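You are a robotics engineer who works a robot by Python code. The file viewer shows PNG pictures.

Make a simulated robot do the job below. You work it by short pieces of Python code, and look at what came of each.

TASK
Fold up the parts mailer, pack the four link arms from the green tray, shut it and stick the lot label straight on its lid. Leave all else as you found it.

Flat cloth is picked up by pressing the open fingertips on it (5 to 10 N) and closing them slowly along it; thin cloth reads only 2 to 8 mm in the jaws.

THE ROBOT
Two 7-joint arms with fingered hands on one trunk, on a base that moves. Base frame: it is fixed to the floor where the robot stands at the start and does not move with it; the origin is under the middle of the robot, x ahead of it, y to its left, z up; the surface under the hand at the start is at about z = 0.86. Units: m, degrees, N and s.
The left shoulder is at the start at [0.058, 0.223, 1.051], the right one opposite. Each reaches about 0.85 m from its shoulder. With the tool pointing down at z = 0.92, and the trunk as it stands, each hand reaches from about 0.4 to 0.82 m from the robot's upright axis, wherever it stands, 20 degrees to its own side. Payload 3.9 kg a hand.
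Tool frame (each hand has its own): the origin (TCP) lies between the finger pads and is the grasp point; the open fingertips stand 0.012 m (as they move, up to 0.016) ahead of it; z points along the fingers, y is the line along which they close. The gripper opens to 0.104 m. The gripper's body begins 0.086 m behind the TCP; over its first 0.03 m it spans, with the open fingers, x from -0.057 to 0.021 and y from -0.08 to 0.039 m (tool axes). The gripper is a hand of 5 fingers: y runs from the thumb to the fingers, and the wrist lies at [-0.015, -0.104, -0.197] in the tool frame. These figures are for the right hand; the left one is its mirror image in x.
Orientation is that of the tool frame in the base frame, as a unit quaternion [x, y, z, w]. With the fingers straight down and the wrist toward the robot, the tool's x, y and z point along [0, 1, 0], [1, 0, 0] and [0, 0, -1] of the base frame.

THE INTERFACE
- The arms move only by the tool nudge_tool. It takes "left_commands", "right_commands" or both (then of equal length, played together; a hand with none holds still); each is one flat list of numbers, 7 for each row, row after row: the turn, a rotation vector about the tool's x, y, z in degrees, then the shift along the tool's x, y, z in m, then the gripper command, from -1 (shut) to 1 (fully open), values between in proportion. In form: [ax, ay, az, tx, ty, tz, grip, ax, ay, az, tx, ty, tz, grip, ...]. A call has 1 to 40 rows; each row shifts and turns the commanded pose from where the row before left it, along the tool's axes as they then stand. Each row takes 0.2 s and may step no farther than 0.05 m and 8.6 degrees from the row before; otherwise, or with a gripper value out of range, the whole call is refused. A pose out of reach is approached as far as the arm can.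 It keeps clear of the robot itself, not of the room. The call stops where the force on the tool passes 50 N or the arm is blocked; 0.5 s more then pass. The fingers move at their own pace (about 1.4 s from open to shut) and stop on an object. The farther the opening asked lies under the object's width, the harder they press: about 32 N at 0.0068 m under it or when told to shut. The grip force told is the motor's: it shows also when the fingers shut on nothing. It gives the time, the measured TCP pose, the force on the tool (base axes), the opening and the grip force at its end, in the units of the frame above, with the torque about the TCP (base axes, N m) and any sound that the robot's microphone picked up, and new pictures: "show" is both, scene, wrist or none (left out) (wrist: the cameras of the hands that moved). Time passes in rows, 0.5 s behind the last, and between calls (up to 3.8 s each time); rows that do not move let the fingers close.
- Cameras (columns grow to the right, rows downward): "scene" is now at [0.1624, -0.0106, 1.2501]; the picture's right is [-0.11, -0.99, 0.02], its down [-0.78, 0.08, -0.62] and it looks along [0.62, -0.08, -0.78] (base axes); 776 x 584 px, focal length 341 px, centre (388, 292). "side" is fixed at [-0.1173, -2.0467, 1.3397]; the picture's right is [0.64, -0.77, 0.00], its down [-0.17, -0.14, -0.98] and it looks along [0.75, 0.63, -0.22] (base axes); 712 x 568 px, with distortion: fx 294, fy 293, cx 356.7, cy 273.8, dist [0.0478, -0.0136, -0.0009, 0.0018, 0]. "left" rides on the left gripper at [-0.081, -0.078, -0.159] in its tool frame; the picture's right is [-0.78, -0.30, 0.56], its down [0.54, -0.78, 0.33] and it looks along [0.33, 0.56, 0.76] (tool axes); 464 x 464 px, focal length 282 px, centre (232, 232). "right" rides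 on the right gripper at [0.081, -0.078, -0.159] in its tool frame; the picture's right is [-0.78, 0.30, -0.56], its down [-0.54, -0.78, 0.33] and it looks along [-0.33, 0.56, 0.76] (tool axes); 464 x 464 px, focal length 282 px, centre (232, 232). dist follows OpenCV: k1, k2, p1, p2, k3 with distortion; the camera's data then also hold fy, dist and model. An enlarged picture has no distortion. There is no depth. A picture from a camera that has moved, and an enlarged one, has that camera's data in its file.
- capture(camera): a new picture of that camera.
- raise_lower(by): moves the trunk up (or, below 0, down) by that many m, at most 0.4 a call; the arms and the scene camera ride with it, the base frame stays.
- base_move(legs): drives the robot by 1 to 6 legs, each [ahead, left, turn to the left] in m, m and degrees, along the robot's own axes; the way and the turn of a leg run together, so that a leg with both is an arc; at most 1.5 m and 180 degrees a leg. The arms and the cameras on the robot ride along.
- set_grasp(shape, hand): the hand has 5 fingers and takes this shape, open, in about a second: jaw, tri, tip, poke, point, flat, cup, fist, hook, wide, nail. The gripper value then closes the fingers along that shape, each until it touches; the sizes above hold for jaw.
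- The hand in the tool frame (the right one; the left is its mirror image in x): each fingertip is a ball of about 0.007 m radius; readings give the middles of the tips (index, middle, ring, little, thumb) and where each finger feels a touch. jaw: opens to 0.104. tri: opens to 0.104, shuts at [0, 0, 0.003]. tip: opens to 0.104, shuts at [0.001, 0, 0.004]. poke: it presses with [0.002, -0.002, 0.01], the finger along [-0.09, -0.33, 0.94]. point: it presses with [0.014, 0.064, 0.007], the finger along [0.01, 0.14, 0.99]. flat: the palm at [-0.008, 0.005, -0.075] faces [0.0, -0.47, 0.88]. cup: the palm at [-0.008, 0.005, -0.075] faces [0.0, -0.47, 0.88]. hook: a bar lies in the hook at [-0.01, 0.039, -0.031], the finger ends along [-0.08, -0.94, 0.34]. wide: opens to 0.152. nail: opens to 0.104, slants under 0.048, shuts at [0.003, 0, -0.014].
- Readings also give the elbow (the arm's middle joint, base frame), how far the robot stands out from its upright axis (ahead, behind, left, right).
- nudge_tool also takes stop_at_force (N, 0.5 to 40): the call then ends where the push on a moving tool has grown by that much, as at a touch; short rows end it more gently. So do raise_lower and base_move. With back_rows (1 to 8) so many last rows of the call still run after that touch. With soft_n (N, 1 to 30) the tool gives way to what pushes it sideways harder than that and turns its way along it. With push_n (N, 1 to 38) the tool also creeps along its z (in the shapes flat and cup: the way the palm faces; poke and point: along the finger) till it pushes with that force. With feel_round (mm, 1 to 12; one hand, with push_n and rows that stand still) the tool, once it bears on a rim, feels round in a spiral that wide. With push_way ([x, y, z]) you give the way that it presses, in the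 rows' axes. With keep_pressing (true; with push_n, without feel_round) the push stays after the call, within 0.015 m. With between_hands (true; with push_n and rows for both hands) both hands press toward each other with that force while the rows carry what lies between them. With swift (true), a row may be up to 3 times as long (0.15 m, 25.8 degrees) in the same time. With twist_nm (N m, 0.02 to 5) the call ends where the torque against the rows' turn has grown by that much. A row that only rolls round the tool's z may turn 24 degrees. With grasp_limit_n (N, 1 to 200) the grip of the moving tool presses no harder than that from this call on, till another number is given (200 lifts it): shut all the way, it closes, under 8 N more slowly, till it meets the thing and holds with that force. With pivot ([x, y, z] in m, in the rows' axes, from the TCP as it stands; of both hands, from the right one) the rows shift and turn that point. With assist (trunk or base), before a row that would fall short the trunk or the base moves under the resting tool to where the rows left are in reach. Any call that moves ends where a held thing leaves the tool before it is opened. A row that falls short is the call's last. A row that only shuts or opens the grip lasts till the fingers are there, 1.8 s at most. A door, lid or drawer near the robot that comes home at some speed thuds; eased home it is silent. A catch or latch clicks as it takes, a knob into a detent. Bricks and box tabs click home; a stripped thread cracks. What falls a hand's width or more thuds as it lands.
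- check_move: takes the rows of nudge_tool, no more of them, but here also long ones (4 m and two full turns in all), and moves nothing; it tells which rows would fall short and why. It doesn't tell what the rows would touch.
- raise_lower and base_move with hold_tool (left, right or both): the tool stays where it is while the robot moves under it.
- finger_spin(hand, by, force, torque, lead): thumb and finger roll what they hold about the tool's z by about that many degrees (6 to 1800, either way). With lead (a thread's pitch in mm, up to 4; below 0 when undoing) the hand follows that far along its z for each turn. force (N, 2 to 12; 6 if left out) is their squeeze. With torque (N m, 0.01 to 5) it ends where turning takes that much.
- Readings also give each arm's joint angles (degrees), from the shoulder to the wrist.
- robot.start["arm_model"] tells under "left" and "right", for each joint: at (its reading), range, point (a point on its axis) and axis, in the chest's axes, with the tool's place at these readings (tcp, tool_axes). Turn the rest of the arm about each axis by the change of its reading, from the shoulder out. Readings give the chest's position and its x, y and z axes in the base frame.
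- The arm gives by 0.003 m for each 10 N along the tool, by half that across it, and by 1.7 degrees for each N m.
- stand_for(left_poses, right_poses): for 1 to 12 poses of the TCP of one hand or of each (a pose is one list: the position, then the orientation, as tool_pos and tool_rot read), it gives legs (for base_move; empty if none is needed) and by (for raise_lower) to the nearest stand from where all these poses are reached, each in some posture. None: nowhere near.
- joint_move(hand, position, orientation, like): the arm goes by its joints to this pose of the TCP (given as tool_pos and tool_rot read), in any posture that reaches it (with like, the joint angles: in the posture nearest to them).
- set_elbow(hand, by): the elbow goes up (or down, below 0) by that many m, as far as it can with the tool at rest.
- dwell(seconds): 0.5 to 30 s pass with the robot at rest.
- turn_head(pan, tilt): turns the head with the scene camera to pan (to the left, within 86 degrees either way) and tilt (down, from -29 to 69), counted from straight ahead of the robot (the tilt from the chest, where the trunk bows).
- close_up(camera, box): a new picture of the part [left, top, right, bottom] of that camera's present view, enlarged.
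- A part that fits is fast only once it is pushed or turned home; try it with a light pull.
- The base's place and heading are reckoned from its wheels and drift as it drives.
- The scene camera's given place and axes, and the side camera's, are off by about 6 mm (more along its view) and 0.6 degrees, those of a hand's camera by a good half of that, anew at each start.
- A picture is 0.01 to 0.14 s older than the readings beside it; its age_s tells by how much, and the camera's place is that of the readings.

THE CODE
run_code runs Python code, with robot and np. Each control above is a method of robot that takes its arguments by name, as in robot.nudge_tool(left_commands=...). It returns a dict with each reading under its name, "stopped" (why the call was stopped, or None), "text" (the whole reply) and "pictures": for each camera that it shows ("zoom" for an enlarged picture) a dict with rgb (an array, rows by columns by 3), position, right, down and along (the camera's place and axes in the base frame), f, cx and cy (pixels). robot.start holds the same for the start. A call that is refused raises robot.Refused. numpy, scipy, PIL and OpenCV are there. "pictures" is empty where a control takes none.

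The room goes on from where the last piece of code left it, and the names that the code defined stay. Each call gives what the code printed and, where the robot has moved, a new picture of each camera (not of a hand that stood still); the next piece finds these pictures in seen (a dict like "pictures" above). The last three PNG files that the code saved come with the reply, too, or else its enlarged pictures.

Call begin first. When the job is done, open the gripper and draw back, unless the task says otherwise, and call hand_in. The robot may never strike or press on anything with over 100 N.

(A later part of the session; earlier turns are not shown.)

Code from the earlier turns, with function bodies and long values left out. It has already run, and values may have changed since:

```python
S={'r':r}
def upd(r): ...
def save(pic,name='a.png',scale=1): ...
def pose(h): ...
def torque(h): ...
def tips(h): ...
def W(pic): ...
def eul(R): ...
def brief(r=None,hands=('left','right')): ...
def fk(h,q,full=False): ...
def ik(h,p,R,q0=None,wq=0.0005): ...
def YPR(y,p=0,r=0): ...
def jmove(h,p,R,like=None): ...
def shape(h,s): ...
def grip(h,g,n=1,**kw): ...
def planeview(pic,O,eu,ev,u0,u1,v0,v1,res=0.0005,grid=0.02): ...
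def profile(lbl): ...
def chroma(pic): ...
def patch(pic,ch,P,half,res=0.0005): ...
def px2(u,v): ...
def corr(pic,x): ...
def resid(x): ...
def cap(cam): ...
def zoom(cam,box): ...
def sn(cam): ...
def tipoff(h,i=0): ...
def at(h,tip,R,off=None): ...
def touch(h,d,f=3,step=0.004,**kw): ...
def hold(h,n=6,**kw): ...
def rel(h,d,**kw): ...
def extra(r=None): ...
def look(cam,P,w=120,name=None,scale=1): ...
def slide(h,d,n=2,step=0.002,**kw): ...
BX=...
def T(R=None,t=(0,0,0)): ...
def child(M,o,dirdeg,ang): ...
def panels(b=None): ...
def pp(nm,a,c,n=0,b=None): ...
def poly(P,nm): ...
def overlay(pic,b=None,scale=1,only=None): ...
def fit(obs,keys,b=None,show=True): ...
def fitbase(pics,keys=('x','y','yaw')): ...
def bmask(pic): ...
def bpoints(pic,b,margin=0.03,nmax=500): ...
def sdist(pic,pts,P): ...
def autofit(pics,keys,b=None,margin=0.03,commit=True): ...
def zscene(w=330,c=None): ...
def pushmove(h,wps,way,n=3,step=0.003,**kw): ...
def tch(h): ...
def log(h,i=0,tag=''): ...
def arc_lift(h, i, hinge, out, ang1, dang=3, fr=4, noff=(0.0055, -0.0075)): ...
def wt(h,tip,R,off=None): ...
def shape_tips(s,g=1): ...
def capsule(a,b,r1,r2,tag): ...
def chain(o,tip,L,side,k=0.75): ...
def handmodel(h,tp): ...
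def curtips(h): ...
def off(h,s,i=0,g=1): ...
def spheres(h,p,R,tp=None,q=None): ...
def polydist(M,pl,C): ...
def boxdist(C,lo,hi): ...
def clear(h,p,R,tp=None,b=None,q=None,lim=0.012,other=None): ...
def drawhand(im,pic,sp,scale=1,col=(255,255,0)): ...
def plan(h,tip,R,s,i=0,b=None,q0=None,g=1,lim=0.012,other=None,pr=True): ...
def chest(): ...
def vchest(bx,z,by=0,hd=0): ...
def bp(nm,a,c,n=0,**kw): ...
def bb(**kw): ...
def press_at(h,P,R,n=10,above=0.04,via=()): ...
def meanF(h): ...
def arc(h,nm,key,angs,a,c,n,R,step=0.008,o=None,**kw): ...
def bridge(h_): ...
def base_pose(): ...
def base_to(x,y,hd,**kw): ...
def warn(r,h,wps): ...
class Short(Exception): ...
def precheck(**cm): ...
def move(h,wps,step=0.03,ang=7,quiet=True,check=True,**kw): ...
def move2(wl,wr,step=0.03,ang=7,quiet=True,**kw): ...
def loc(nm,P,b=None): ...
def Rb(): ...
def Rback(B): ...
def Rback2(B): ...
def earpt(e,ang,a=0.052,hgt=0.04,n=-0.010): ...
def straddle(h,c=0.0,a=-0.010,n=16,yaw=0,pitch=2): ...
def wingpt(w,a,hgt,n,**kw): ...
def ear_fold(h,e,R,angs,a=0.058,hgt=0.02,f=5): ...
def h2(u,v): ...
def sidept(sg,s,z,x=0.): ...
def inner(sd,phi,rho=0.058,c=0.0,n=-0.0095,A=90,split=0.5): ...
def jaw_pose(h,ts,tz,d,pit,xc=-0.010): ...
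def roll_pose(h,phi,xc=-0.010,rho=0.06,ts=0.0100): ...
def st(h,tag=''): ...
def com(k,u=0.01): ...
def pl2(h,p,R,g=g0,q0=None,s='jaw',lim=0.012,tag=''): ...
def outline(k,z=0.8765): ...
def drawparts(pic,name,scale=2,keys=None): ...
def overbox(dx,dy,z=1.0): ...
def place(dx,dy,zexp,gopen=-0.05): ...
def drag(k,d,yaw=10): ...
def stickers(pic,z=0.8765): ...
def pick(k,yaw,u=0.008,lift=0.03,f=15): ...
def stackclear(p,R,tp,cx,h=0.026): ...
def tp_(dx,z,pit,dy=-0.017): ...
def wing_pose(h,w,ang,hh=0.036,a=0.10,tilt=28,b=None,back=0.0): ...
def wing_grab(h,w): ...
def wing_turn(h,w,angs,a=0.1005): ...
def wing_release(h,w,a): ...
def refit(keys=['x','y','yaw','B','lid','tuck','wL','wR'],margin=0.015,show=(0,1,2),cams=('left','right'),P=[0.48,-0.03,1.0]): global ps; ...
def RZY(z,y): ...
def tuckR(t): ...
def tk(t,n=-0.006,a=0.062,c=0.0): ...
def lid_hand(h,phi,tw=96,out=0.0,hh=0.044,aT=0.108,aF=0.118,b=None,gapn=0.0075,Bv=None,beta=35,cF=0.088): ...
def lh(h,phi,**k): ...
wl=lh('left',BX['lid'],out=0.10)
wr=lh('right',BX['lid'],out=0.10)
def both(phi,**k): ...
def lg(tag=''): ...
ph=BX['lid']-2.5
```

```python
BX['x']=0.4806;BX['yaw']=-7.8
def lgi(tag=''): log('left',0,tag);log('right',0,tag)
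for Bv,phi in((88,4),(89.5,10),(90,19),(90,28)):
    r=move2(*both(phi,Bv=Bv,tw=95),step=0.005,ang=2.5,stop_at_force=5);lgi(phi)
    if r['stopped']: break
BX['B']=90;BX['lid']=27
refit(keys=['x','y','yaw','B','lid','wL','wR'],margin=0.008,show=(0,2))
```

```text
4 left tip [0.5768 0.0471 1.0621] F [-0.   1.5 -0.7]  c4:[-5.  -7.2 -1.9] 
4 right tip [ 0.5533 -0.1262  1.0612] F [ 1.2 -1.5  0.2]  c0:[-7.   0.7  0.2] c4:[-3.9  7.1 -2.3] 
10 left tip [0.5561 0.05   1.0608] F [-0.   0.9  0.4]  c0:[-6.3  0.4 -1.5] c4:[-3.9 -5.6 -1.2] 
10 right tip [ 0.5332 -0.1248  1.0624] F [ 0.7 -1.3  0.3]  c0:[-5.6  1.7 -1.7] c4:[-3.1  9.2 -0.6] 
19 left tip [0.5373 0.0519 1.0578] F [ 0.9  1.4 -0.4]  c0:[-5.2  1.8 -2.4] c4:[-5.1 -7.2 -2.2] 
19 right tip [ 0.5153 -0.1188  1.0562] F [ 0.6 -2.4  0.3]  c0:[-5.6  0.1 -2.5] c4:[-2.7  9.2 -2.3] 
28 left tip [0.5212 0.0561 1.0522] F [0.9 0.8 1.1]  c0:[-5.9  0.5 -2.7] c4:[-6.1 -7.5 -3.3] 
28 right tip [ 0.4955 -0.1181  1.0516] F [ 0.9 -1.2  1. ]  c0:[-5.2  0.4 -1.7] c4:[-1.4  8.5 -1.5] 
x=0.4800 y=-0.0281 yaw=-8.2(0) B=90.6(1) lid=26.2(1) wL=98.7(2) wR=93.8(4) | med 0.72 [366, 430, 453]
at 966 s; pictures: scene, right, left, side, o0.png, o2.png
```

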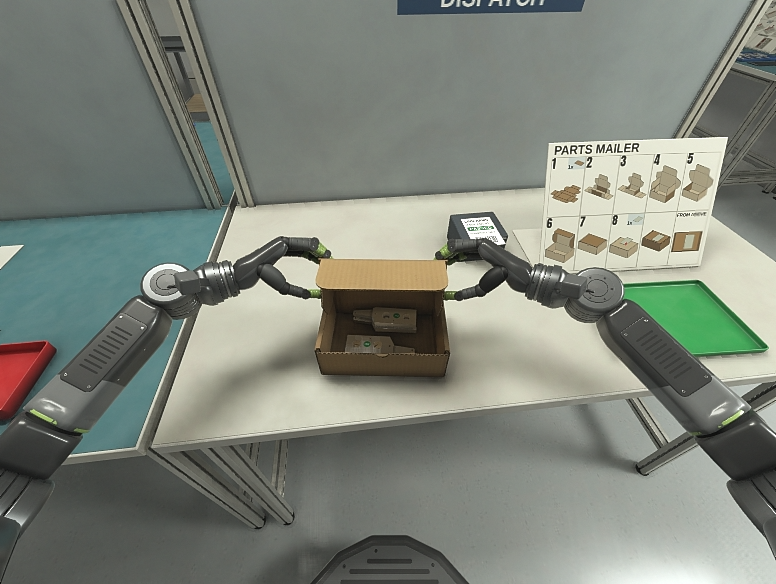

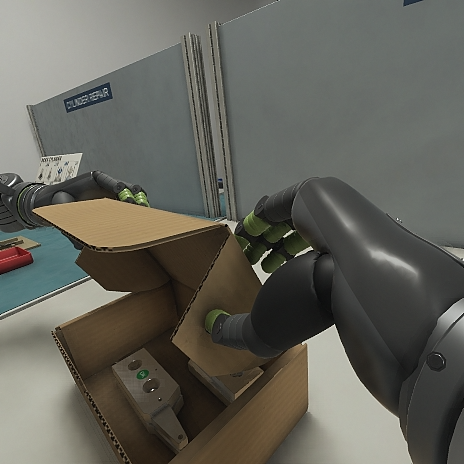

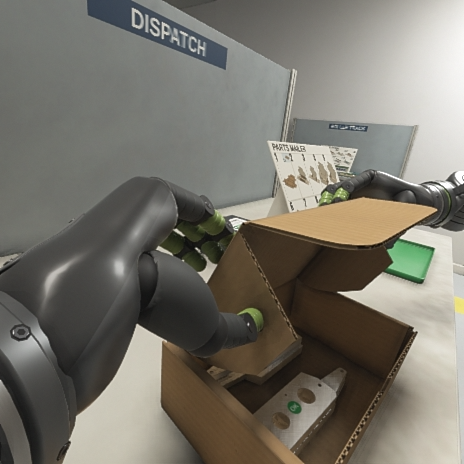

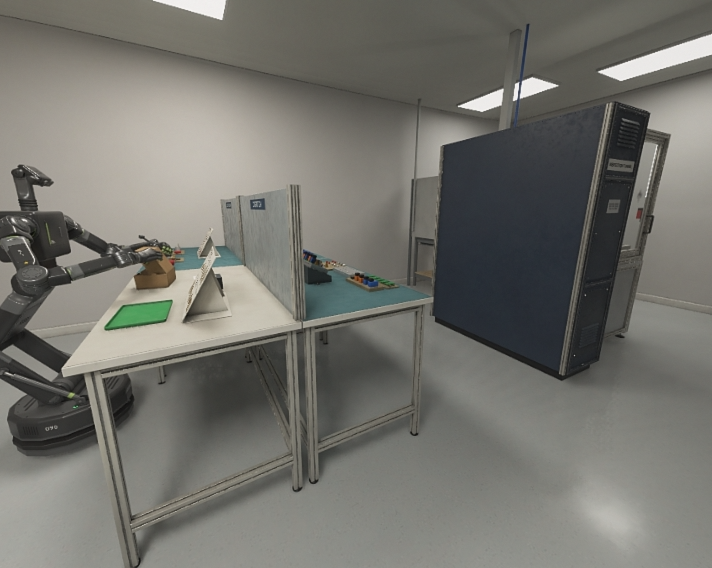

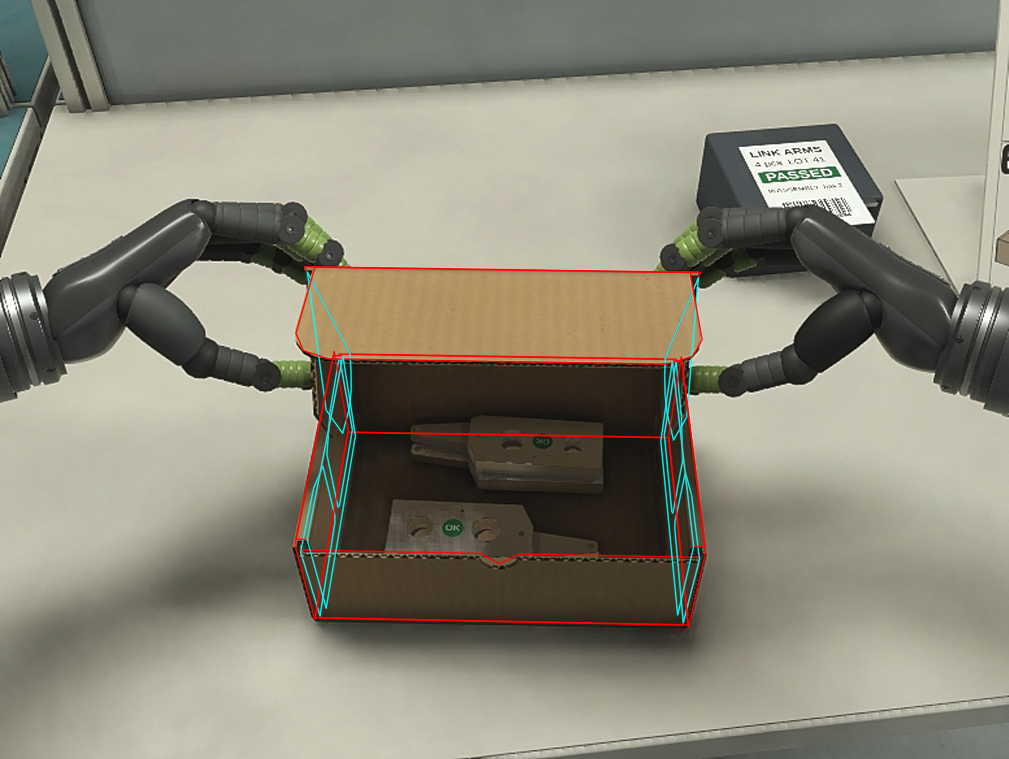

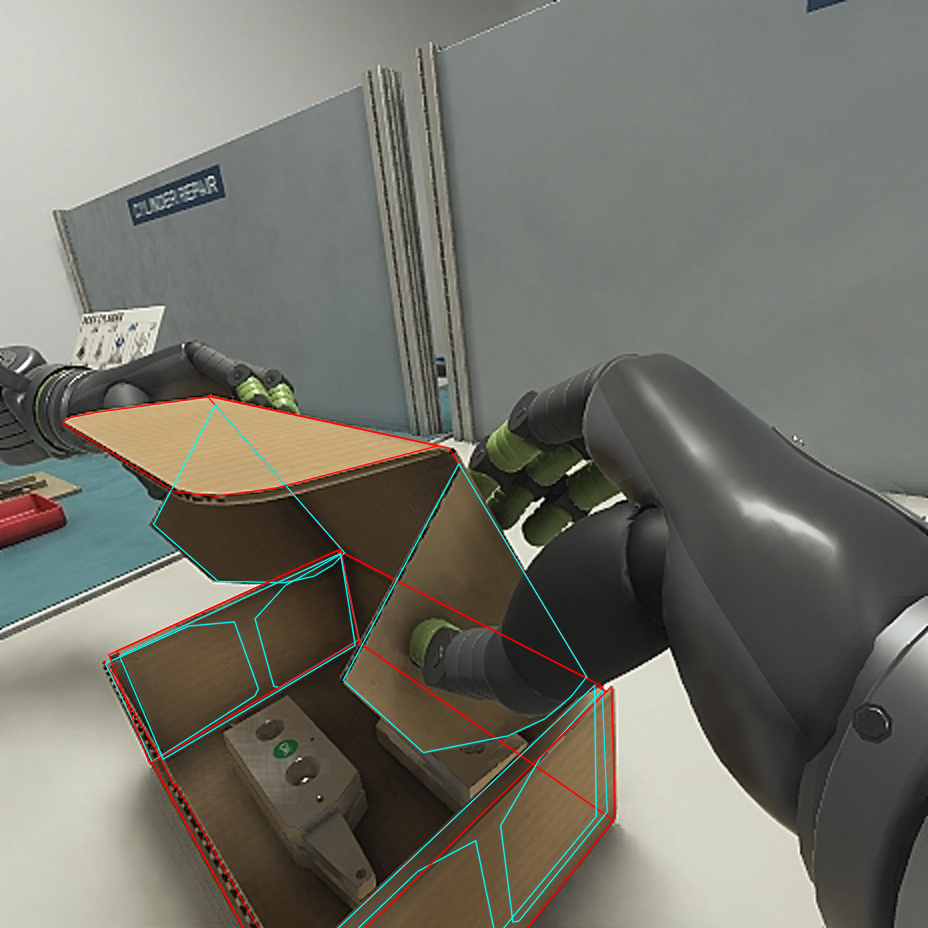

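```python
for Bv,phi in((90,37),(90,46),(90,55)):
    r=move2(*both(phi,Bv=Bv,tw=95),step=0.005,ang=2.5,stop_at_force=5);lgi(phi)
    if r['stopped']: break
BX['lid']=53;brief()
refit(keys=['x','y','yaw','B','lid','tuck'],margin=0.008,show=(0,2));save(zoom('side',[120,225,200,300]),'side.png')
```

```text
37 left tip [0.503  0.0585 1.0419] F [1.2 1.9 1.3]  c0:[-4.2  0.9 -2.8] c4:[-4.2 -6.8 -4.4] 
37 right tip [ 0.4799 -0.1176  1.042 ] F [ 0.9 -1.2  1.1]  c0:[-6.1  1.  -2.1] c4:[-1.7  7.3 -3.5] 
46 left tip [0.4888 0.0571 1.0309] F [-0.8  1.7  0.8]  c0:[-4.5  1.3 -3.9] c4:[-2.2 -7.  -1.2] 
46 right tip [ 0.4653 -0.1148  1.0301] F [ 1.4 -1.3  0.8]  c0:[-4.7  0.8 -2.7] c4:[-1.9  9.4 -2.4] 
55 left tip [0.4761 0.0601 1.0172] F [ 1.4  2.1 -0.4]  c0:[-4.3 -0.3 -4.1] c4:[-2.8 -7.7 -3.7] 
55 right tip [ 0.4516 -0.1115  1.016 ] F [ 0.8 -2.6  0.5]  c0:[-2.6 -0.2 -3.7] c4:[-0.3  8.  -3. ] 
t 969.4 stopped: None
  left p [0.4694 0.0762 0.9939] ypr [-42.  -55.5 -36.5] F [ 1.4  2.1 -0.4] T [ 0.03 -0.02 -0.02] w 0.0411 ff 0.2 J [ 14  32 -14  95 126 -48 -64]
  right p [ 0.4406 -0.1257  0.9935] ypr [ 25.3 -55.7  37. ] F [ 0.8 -2.6  0.5] T [-0.02 -0.02  0.04] w 0.042 ff 0.0 J [ 12  30 -16  99 122 -42 -62]
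x=0.4793 y=-0.0280 yaw=-8.3(0) B=91.5(0) lid=52.7(0) tuck=59.1(1) | med 0.45 [472, 369, 282]
at 969 s; pictures: scene, right, left, side, o0.png, o2.png, side.png
```

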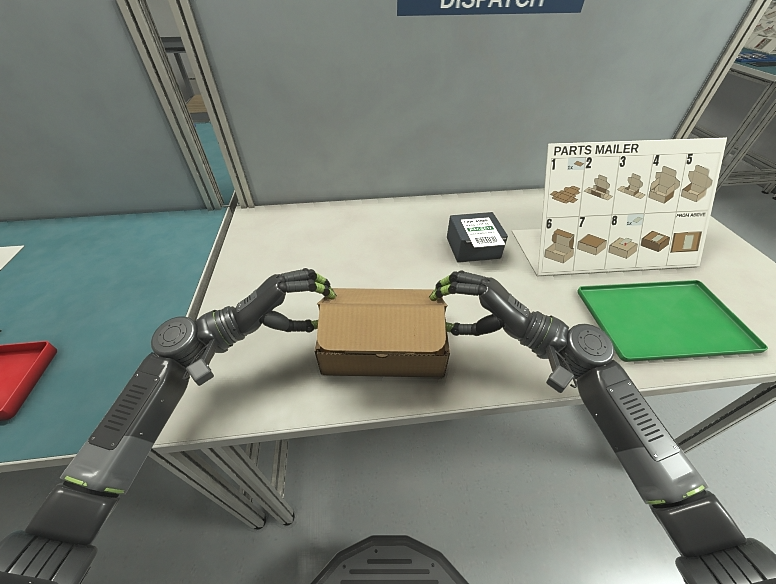

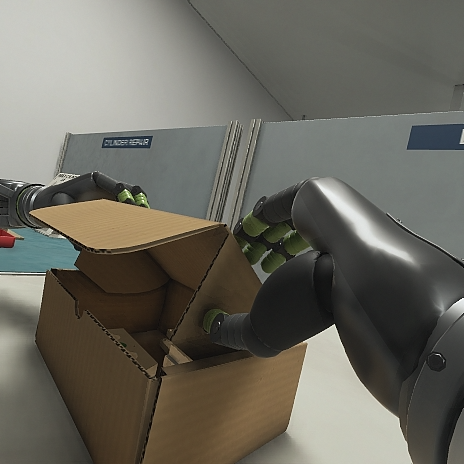

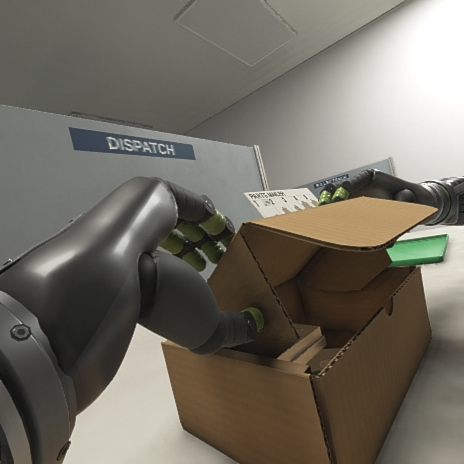

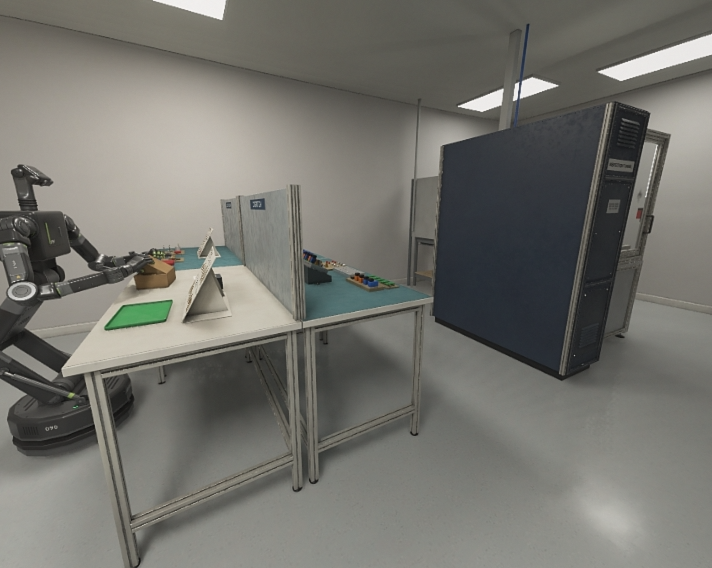

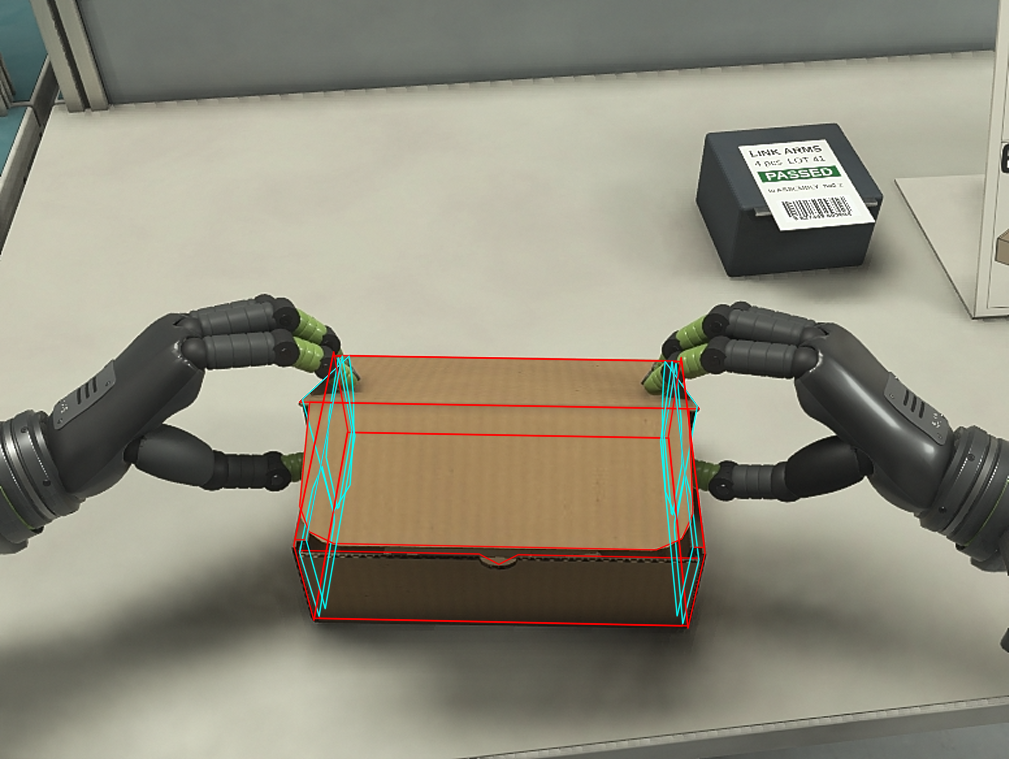

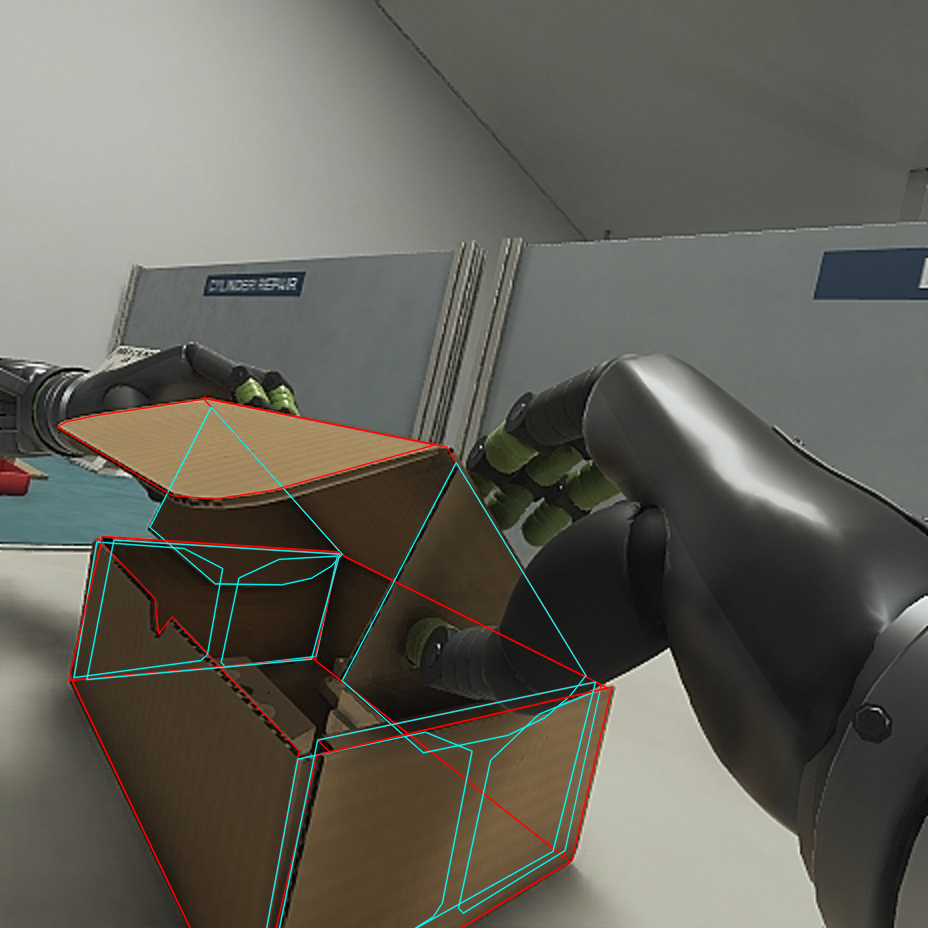

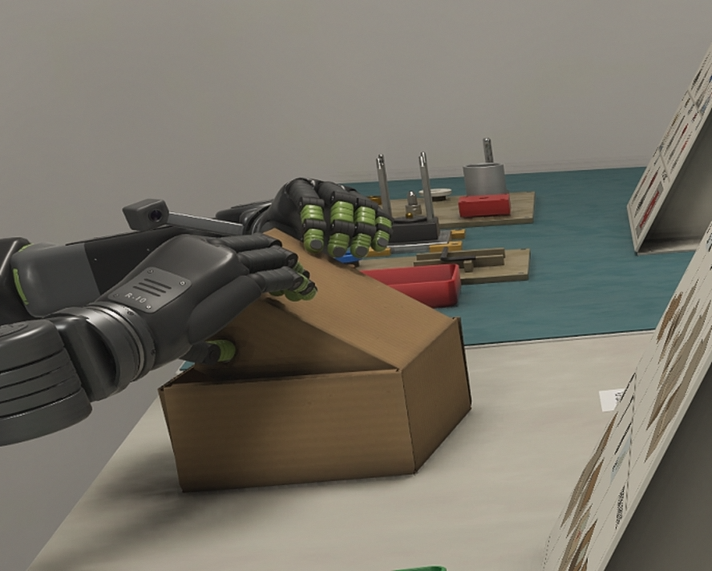

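```python
BX['wL']=88.5;BX['wR']=88.5
def lidR(phi): return Rb()@YPR(35,-8)
def tuckRL(): return Rb()@YPR(-35,-35,0)
b1=bb(tuck=106,lid=53);b2=bb(tuck=106,lid=65)
for b in(b1,b2):
    Pl=pp('lid',0.105,-0.03,-0.0075,b);Pt=pp('tuck',0.052,0.025,-0.0075,b)
    q=plan('right',Pl,lidR(0),'point',b=b,lim=0.015);oth=spheres('right',Pl-lidR(0)@off('right','point'),lidR(0),shape_tips('point'),q)
    for R in(Rb()@YPR(-35,-35,0),Rb()@YPR(-45,-25,-20),Rb()@YPR(-50,-20,-50)):
        plan('left',Pt,R,'point',b=b,other=oth,lim=0.02)
```

```text
right [ 0.468 -0.057  1.011] [26.7 -8.   0. ] [ 41  29 -40 124  38 -86  25]  {'lid': 't3:-8 m2:-5 i3:-1', 'wR': 'r2:5 r1:9 r3:10', 'tuck': 't3:-6 m2:-5 t2:-1'}
left [0.411 0.007 0.984] [-43.3 -35.    0. ] [-11   3  -4 134  37 -58 -30]  {'tuck': 'i3:-2 i2:9'}
left [0.411 0.007 0.984] [-53.3 -25.  -20. ] [ 12  38 -19 119  76 -55 -14]  {'lid': 'r1:13 palm:16 m1:20', 'wL': 'l1:2 l2:2 r1:11', 'tuck': 'i3:-2 r1:-1 r2:0'}
left [0.411 0.007 0.984] [-58.3 -20.  -50. ] [ 29  39 -34  92 117 -67 -27]  {'F': 'r2:7 r3:8 m2:12', 'eFL': 'l2:2 l3:2 r2:7', 'lid': 'palm:8 i1:9 m1:10', 'wL': 'r1:-10 m1:-9 l2:-8', 'tuck': 'm1:-9 m2:-9 i1:-9', 'sL': 'l2:-1 l3:-1 r2:5', 'rL': 'l2:-2 l3:-2 l1:2', 'iL': 'l2:0 l1:2 l3:3'}
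right [ 0.456 -0.055  0.992] [26.7 -8.   0. ] [ 36  29 -39 126  34 -85  24]  {'lid': 'i3:-2 t3:-1 t2:1', 'wR': 'r2:12', 'tuck': 't3:0 t2:1 m2:4'}
left [0.406 0.008 0.953] [-43.3 -35.    0. ] [-15   5  -6 131  39 -51 -33]  {'F': 'i3:3 i2:13 l1:14', 'eFL': 'l1:17 l2:18', 'tuck': 'i3:-2 i2:7', 'sL': 'l1:20 l2:20'}
left [0.406 0.008 0.953] [-53.3 -25.  -20. ] [  8  37 -20 117  76 -52 -19]  {'F': 'r1:-6 r2:-6 l2:-2', 'eFL': 'l2:-2 l1:-1 l3:3', 'lid': 'r1:8 m1:10 palm:12', 'wL': 'l1:2 l2:3 r1:5', 'tuck': 'i3:-2 r1:0 i2:0', 'sL': 'l2:-4 l1:-1 l3:2', 'rL': 'l1:-4 l2:-4 r1:5', 'iL': 'l1:-3 l2:-3 r1:4'}
left [0.406 0.008 0.953] [-58.3 -20.  -50. ] [ 26  38 -35  89 116 -66 -32]  {'F': 'm2:-8 r2:-6 r3:-5', 'eFL': 'l1:-9 r2:-7 l2:-7', 'lid': 'palm:8 i1:9 m1:14', 'wL': 'r1:-9 m1:-9 l1:-8', 'tuck': 'm1:-9 i2:-8 i3:-7', 'sL': 'l1:-10 l2:-8 l3:-8', 'rL': 'palm:-7 r1:-6 l1:-4', 'iL': 'l1:-9 l2:-7 r2:-5'}
at 969 s; pictures: none, as the robot has not moved
```

```python
for Rr in(Rb()@YPR(75,0),Rb()@YPR(70,5,15),Rb()@YPR(60,10,10)):
  for b in(b1,b2):
    Pl=pp('lid',0.115,-0.035,-0.0075,b);Pt=pp('tuck',0.052,0.02,-0.0075,b)
    q=plan('right',Pl,Rr,'point',b=b,lim=0.015);oth=spheres('right',Pl-Rr@off('right','point'),Rr,shape_tips('point'),q)
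    plan('left',Pt,Rb()@YPR(-35,-33,0),'point',b=b,other=oth,lim=0.02)
plan('left',bp('tuck',0.052,0.02,-0.0075),Rb()@YPR(-35,-20,0),'point',other=oth,lim=0.02)
```

```text
right [ 0.46  -0.061  1.017] [66.7  0.   0. ] [ 61  35 -50  99  82 -79 -22]  {'lid': 'i3:-2 t2:6 t3:7', 'tuck': 't2:7 t3:8'}
left [0.411 0.002 0.984] [-43.3 -33.   -0. ] [ -9   6  -7 135  33 -59 -24]  {'tuck': 'i3:-1 i2:9'}
right [ 0.446 -0.059  0.996] [66.7  0.   0. ] [ 57  36 -50 102  80 -77 -21]  {'lid': 'i3:-1 i2:12 t2:13', 'tuck': 't2:14'}
left [0.406 0.003 0.953] [-43.3 -33.   -0. ] [-14   2  -5 132  36 -55 -33]  {'F': 'i3:3 i2:13 r1:16', 'tuck': 'i3:-2 i2:7'}
right [ 0.46  -0.061  1.017] [61.7  5.  15. ] [ 62  30 -48  89  87 -88 -15]  {'lid': 'i3:-2 i2:13 t2:13', 'tuck': 't2:14 t3:15'}
left [0.411 0.002 0.984] [-43.3 -33.   -0. ] [ -9   6  -7 135  33 -59 -24]  {'tuck': 'i3:-1 i2:9'}
right [ 0.446 -0.059  0.996] [61.7  5.  15. ] [ 58  31 -47  92  85 -87 -14]  {'lid': 'i3:-1 i2:13'}
left [0.406 0.003 0.953] [-43.3 -33.   -0. ] [-14   2  -5 132  36 -55 -33]  {'F': 'i3:3 i2:13 r1:16', 'tuck': 'i3:-2 i2:7'}
right [ 0.46  -0.061  1.017] [51.7 10.  10. ] [ 64  31 -51  97  79 -89   1]  {'lid': 'i3:-2 i2:12 t2:13', 'tuck': 't2:14 t3:15'}
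left [0.411 0.002 0.984] [-43.3 -33.   -0. ] [ -9   6  -7 135  33 -59 -24]  {'tuck': 'i3:-1 i2:9'}
right [ 0.446 -0.059  0.996] [51.7 10.  10. ] [ 56  29 -44 101  73 -92   0]  {'lid': 'i3:-1 i2:13'}
left [0.406 0.003 0.953] [-43.3 -33.   -0. ] [-14   2  -5 132  36 -55 -33]  {'F': 'i3:3 i2:13 r1:16', 'tuck': 'i3:-2 i2:7'}
left [0.385 0.006 1.018] [-43.3 -20.    0. ] [ 12  28 -23 143  30 -79  13] SHORT 0.006 1 {'tuck': 'i3:-2 i2:13 m1:19'}
at 969 s; pictures: none, as the robot has not moved
```

```python
move('right',[lh('right',55,Bv=90,tw=95,out=0.012)],step=0.004);move('right',[lh('right',50,Bv=90,tw=95,out=0.05),lh('right',45,Bv=90,tw=95,out=0.10)],step=0.012)
Rr=Rb()@YPR(68,6,12)
move('right',[((0.44,-0.24,1.08),Rr)],step=0.025);shape('right','point')
move('right',[at('right',bp('lid',0.115,-0.035,-0.05),Rr),at('right',bp('lid',0.115,-0.035,-0.016),Rr)],step=0.02)
move('right',[at('right',bp('lid',0.115,-0.035,-0.0065),Rr)],step=0.003,stop_at_force=3);log('right',0,'on lid');log('left',0)
move('left',[lh('left',55,Bv=90,tw=95,out=0.012)],step=0.004);move('left',[lh('left',50,Bv=90,tw=95,out=0.05),lh('left',45,Bv=90,tw=95,out=0.10)],step=0.012)
log('right',0,'alone')
refit(keys=['x','y','yaw','B','lid','tuck'],margin=0.008,show=(0,1))
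```

```text
on lid right tip [ 0.4585 -0.0622  1.0161] F [ 0.5 -0.2  0.7]  c0:[-3.5 -0.5 -4.1] 
 left tip [0.4774 0.062  1.0172] F [ 0.6  0.6 -0.4]  c0:[-3.2  1.3 -4.8] c4:[-3.  -7.7 -3.9] 
alone right tip [ 0.46   -0.058   1.0193] F [ 0.7 -0.4  0.5]  c0:[-2.8 -0.  -5.8] 
x=0.4776 y=-0.0273 yaw=-8.3(0) B=90.3(0) lid=52.8(1) tuck=59.8(1) | med 0.54 [323, 500, 555]
at 985 s; pictures: scene, right, left, side, o0.png, o1.png
```

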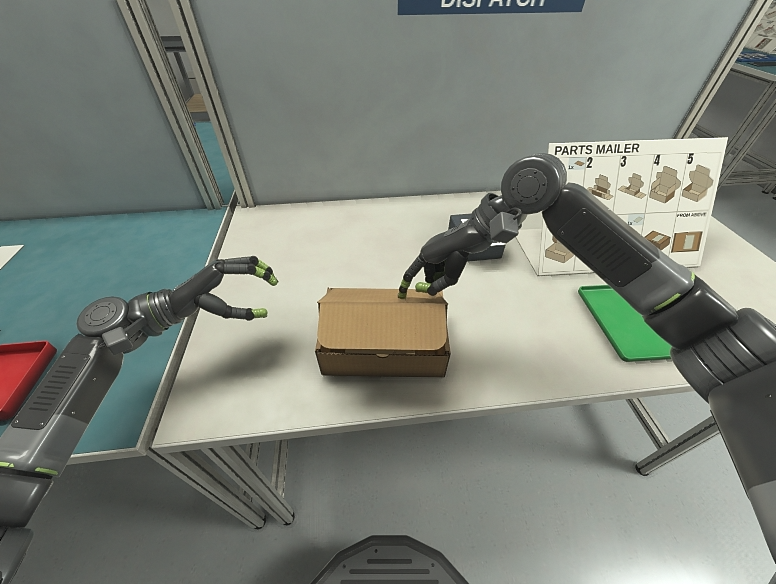

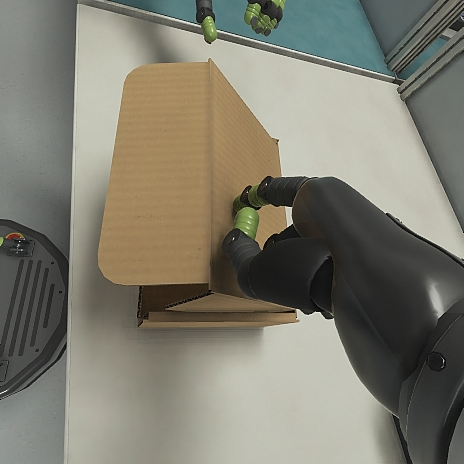

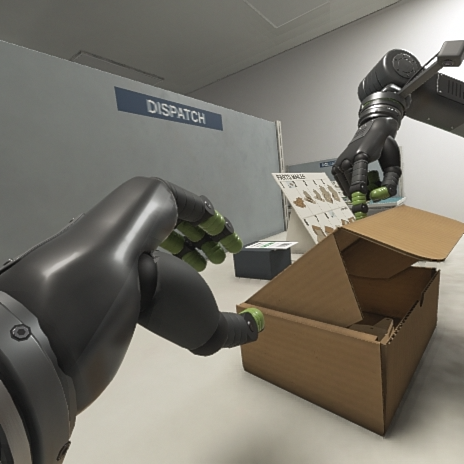

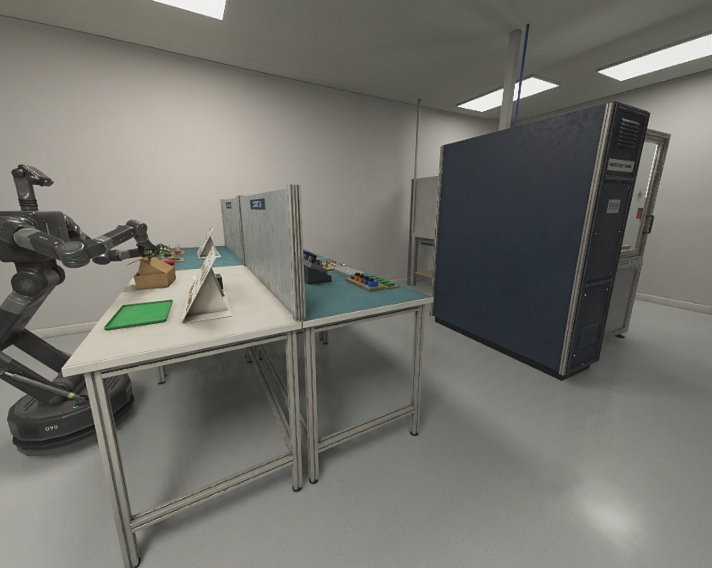

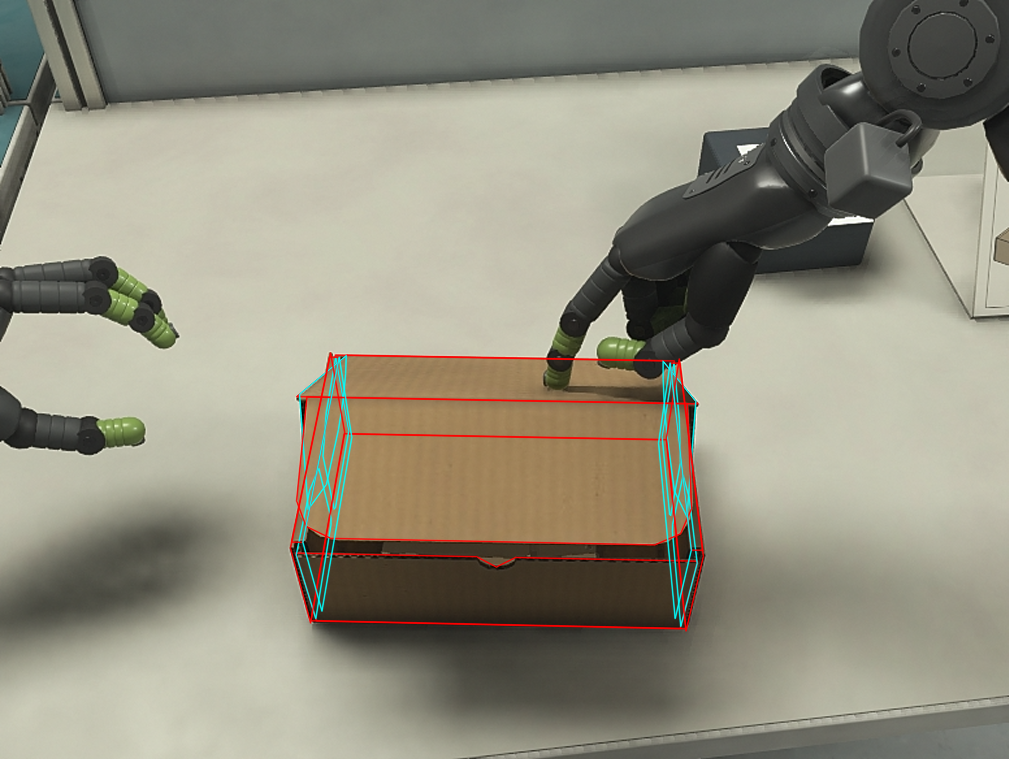

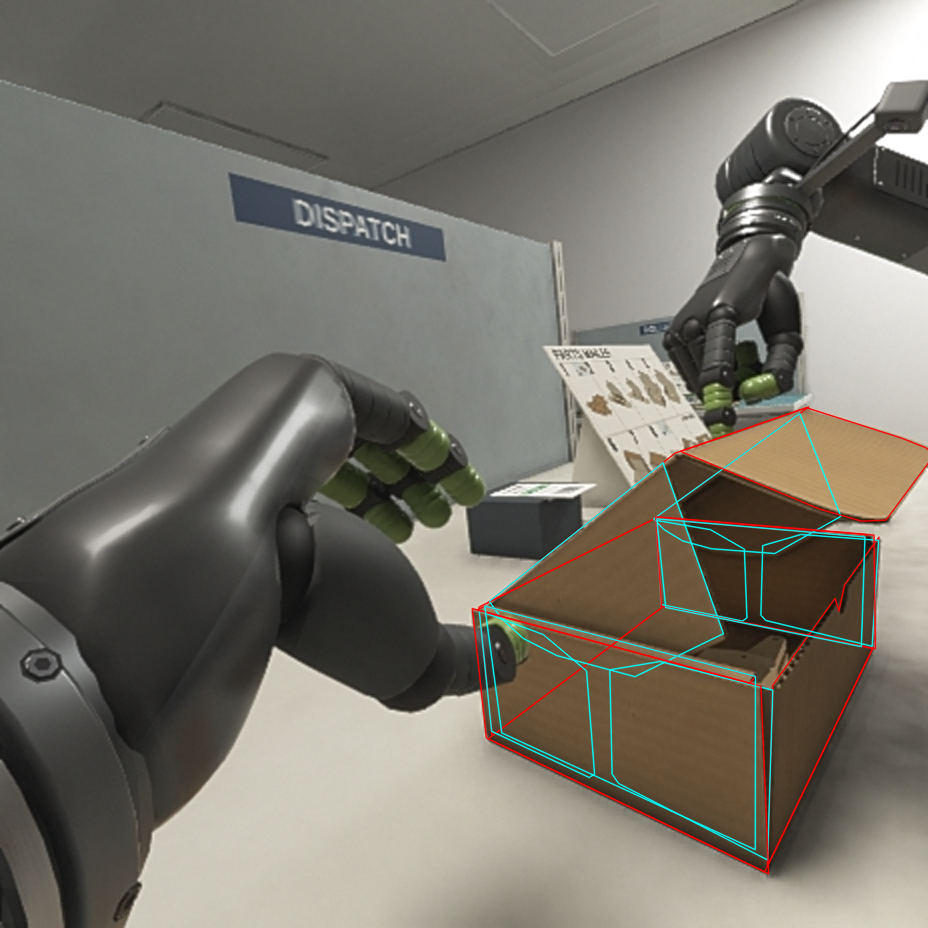

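```python
move('left',[((0.42,0.20,1.04),Rb()@YPR(-45,-25,-15))],step=0.025);shape('left','point')
def RT(t): return Rb()@YPR(-45,-18-(t-60)*0.33,-3)
def lt(t,n=-0.0065,a=0.055,c=0.015,**k): return at('left',bp('tuck',a,c,n,tuck=t,**k),RT(t))
oth=spheres('right',*pose('right'),None,S['r']['right_joint angles'])
for t in(60,85,106): plan('left',bp('tuck',0.055,0.015,-0.0065,tuck=t),RT(t),'point',b=bb(tuck=t),other=oth,lim=0.015)
move('left',[at('left',(0.385,0.09,1.06),RT(60)),lt(60,n=-0.025)],step=0.02)
for t in(62,75,88):
    r=move('left',[lt(t-5),lt(t)],step=0.005,ang=3,stop_at_force=7);log('left',0,t);log('right',0,'   ')
    if r['stopped']: break
BX['tuck']=87
refit(keys=['x','y','yaw','B','lid','tuck'],margin=0.008,show=(2,));save(zoom('side',[120,225,200,300]),'side.png')
```

```text
left [0.384 0.002 1.018] [-53.3 -18.   -3. ] [ 21  41 -28 138  48 -69  12]  {'tuck': 'i3:-3 i2:11 r1:14'}
left [ 0.395 -0.     0.997] [-53.3 -26.2  -3. ] [  9  39 -23 134  46 -54   1]  {'tuck': 'i3:-2 l1:9 i2:9'}
left [ 0.411 -0.002  0.985] [-53.3 -33.2  -3. ] [  3  34 -20 128  51 -44 -12]  {'tuck': 'i3:-3 l1:4 l2:4'}
62 left tip [0.384  0.0031 1.0177] F [-0.5 -0.4  2.1]  c0:[ 2.5 -1.1 -5. ] 
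    right tip [ 0.4597 -0.0591  1.0187] F [ 0.4  0.1 -0.3]  c0:[-3.6  0.2 -5.2] 
75 left tip [ 0.3885 -0.0008  1.0041] F [-1.5  0.7  1.7]  c0:[ 6.5 -4.3 -2.9] 
    right tip [ 0.4594 -0.0589  1.0185] F [ 0.8 -0.  -0.4]  
88 left tip [ 0.3986 -0.001   0.9967] F [-2.5 -0.9  1.8]  c0:[ 5.9 -4.7 -1.7] 
    right tip [ 0.4601 -0.0583  1.0192] F [ 0.4 -0.  -0.9]  
x=0.4821 y=-0.0280 yaw=-8.6(0) B=92.7(1) lid=51.3(1) tuck=86.3(1) | med 0.63 [522, 305, 335]
at 996 s; pictures: scene, right, left, side, o2.png, side.png
```

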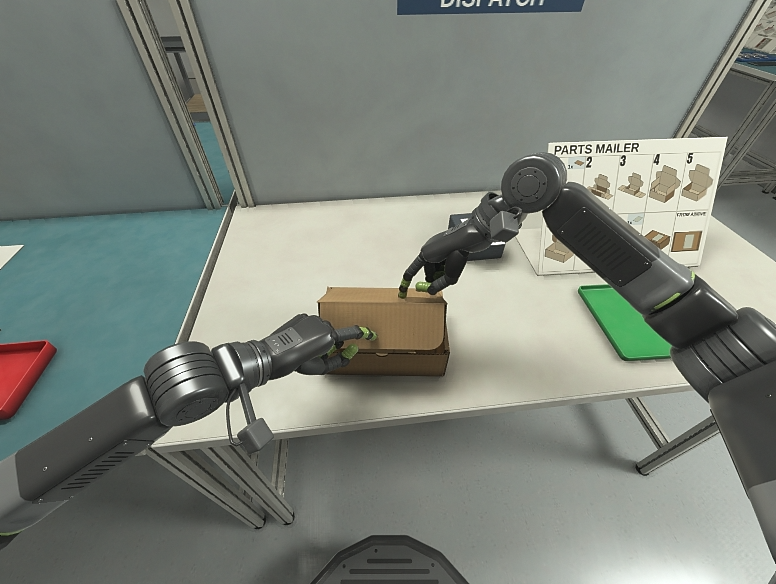

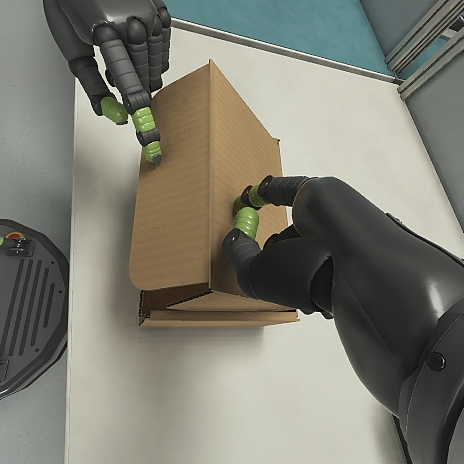

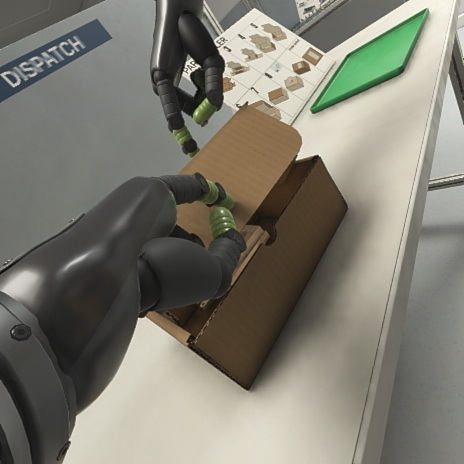

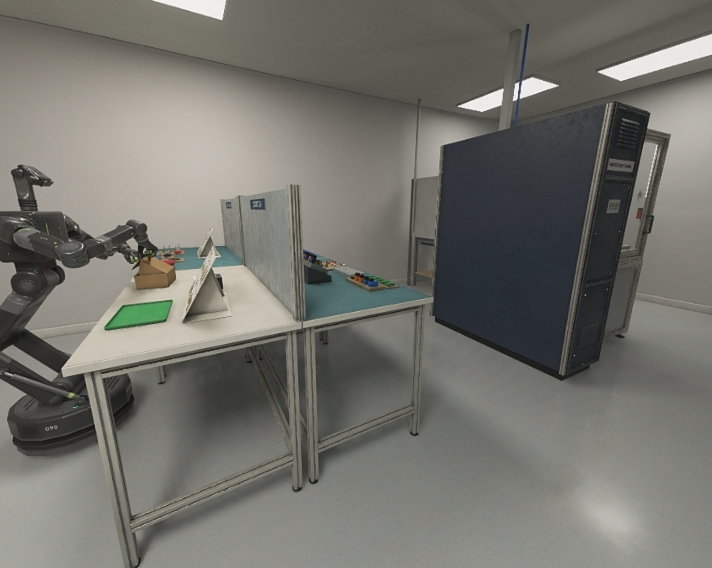

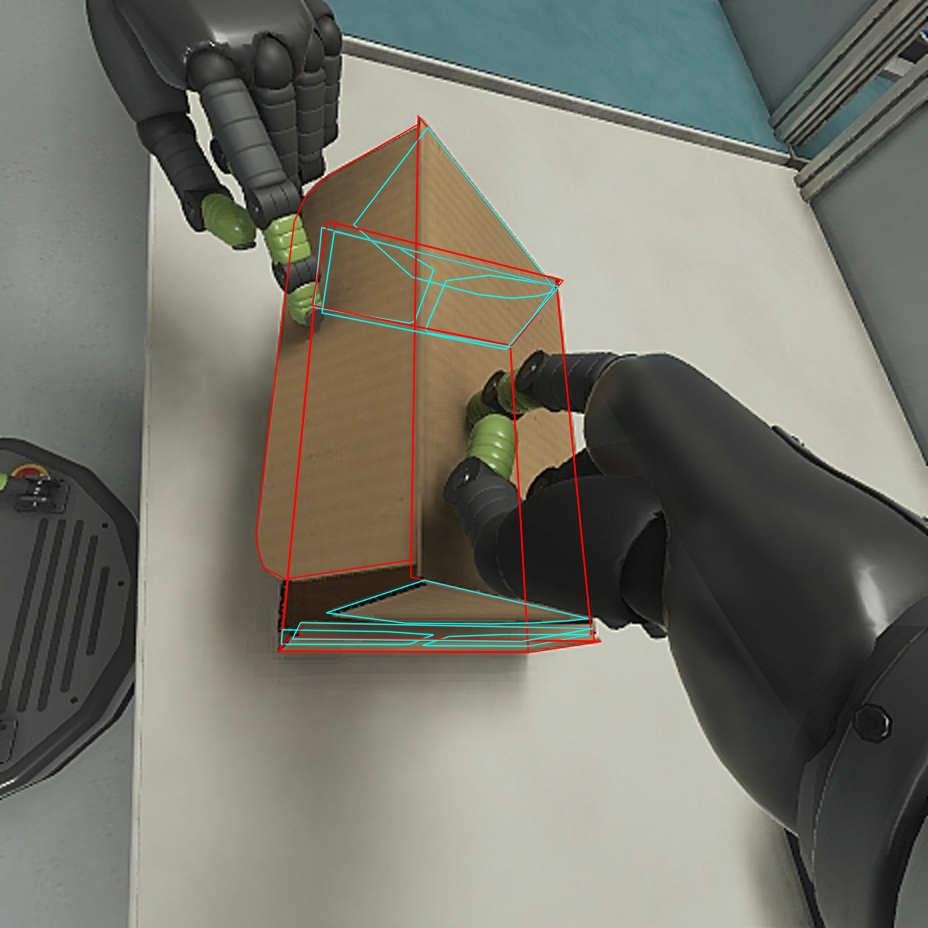

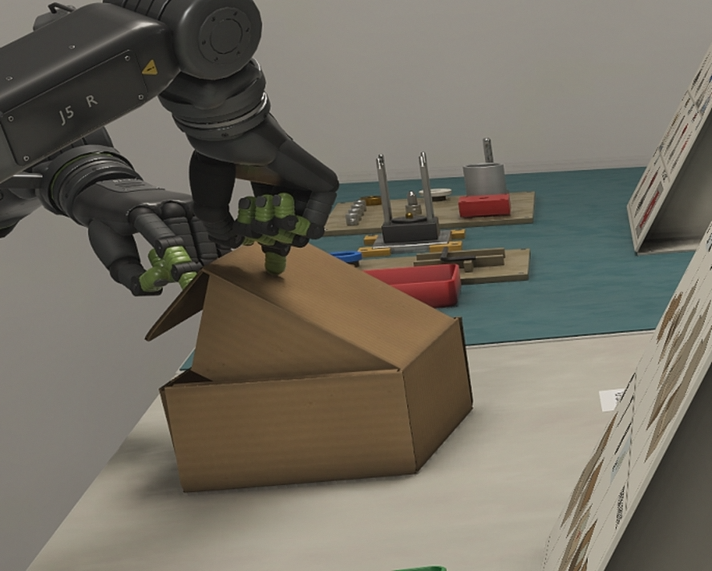

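```python
BX.update(x=0.4795,B=91,lid=52.8,yaw=-8.4)
def RT(t): return Rb()@YPR(-45+(t-88)*0.55,-27.2-(t-88)*0.33,-3)
for t in(97,106):
    r=move('left',[lt(t-4),lt(t)],step=0.004,ang=3,stop_at_force=6);log('left',0,t);log('right',0,'   ')
    if r['stopped']: break
BX['tuck']=104
refit(keys=['x','y','yaw','B','lid','tuck'],margin=0.008,show=(2,));save(zoom('side',[130,250,180,295]),'side.png')
print(loc('F',bp('tuck',0.0748,0.08)),loc('F',bp('tuck',0.0748,0.0,lid=BX['lid']+8)))
```

```text
97 left tip [ 0.4005 -0.0005  0.9853] F [-2.7  0.6  2.5]  c0:[ 8.2 -4.  -0.8] 
    right tip [ 0.4599 -0.0582  1.019 ] F [ 0.2  0.4 -0.5]  
106 left tip [ 0.4127 -0.0035  0.9818] F [-1.  -0.9  0.3]  c0:[ 9.6 -3.5 -0.2] 
    right tip [ 0.46   -0.0582  1.0194] F [ 0.4 -0.4 -0.5]  c0:[-3.   0.5 -5.8] 
x=0.4975 y=-0.0312 yaw=-9.2(0) B=92.4(0) lid=54.8(1) tuck=92.4(1) | med 0.62 [581, 288, 292]
[ 0.0992 -0.08   -0.0086] [ 0.0763  0.     -0.0107]
at 999 s; pictures: scene, left, side, o2.png, side.png
```

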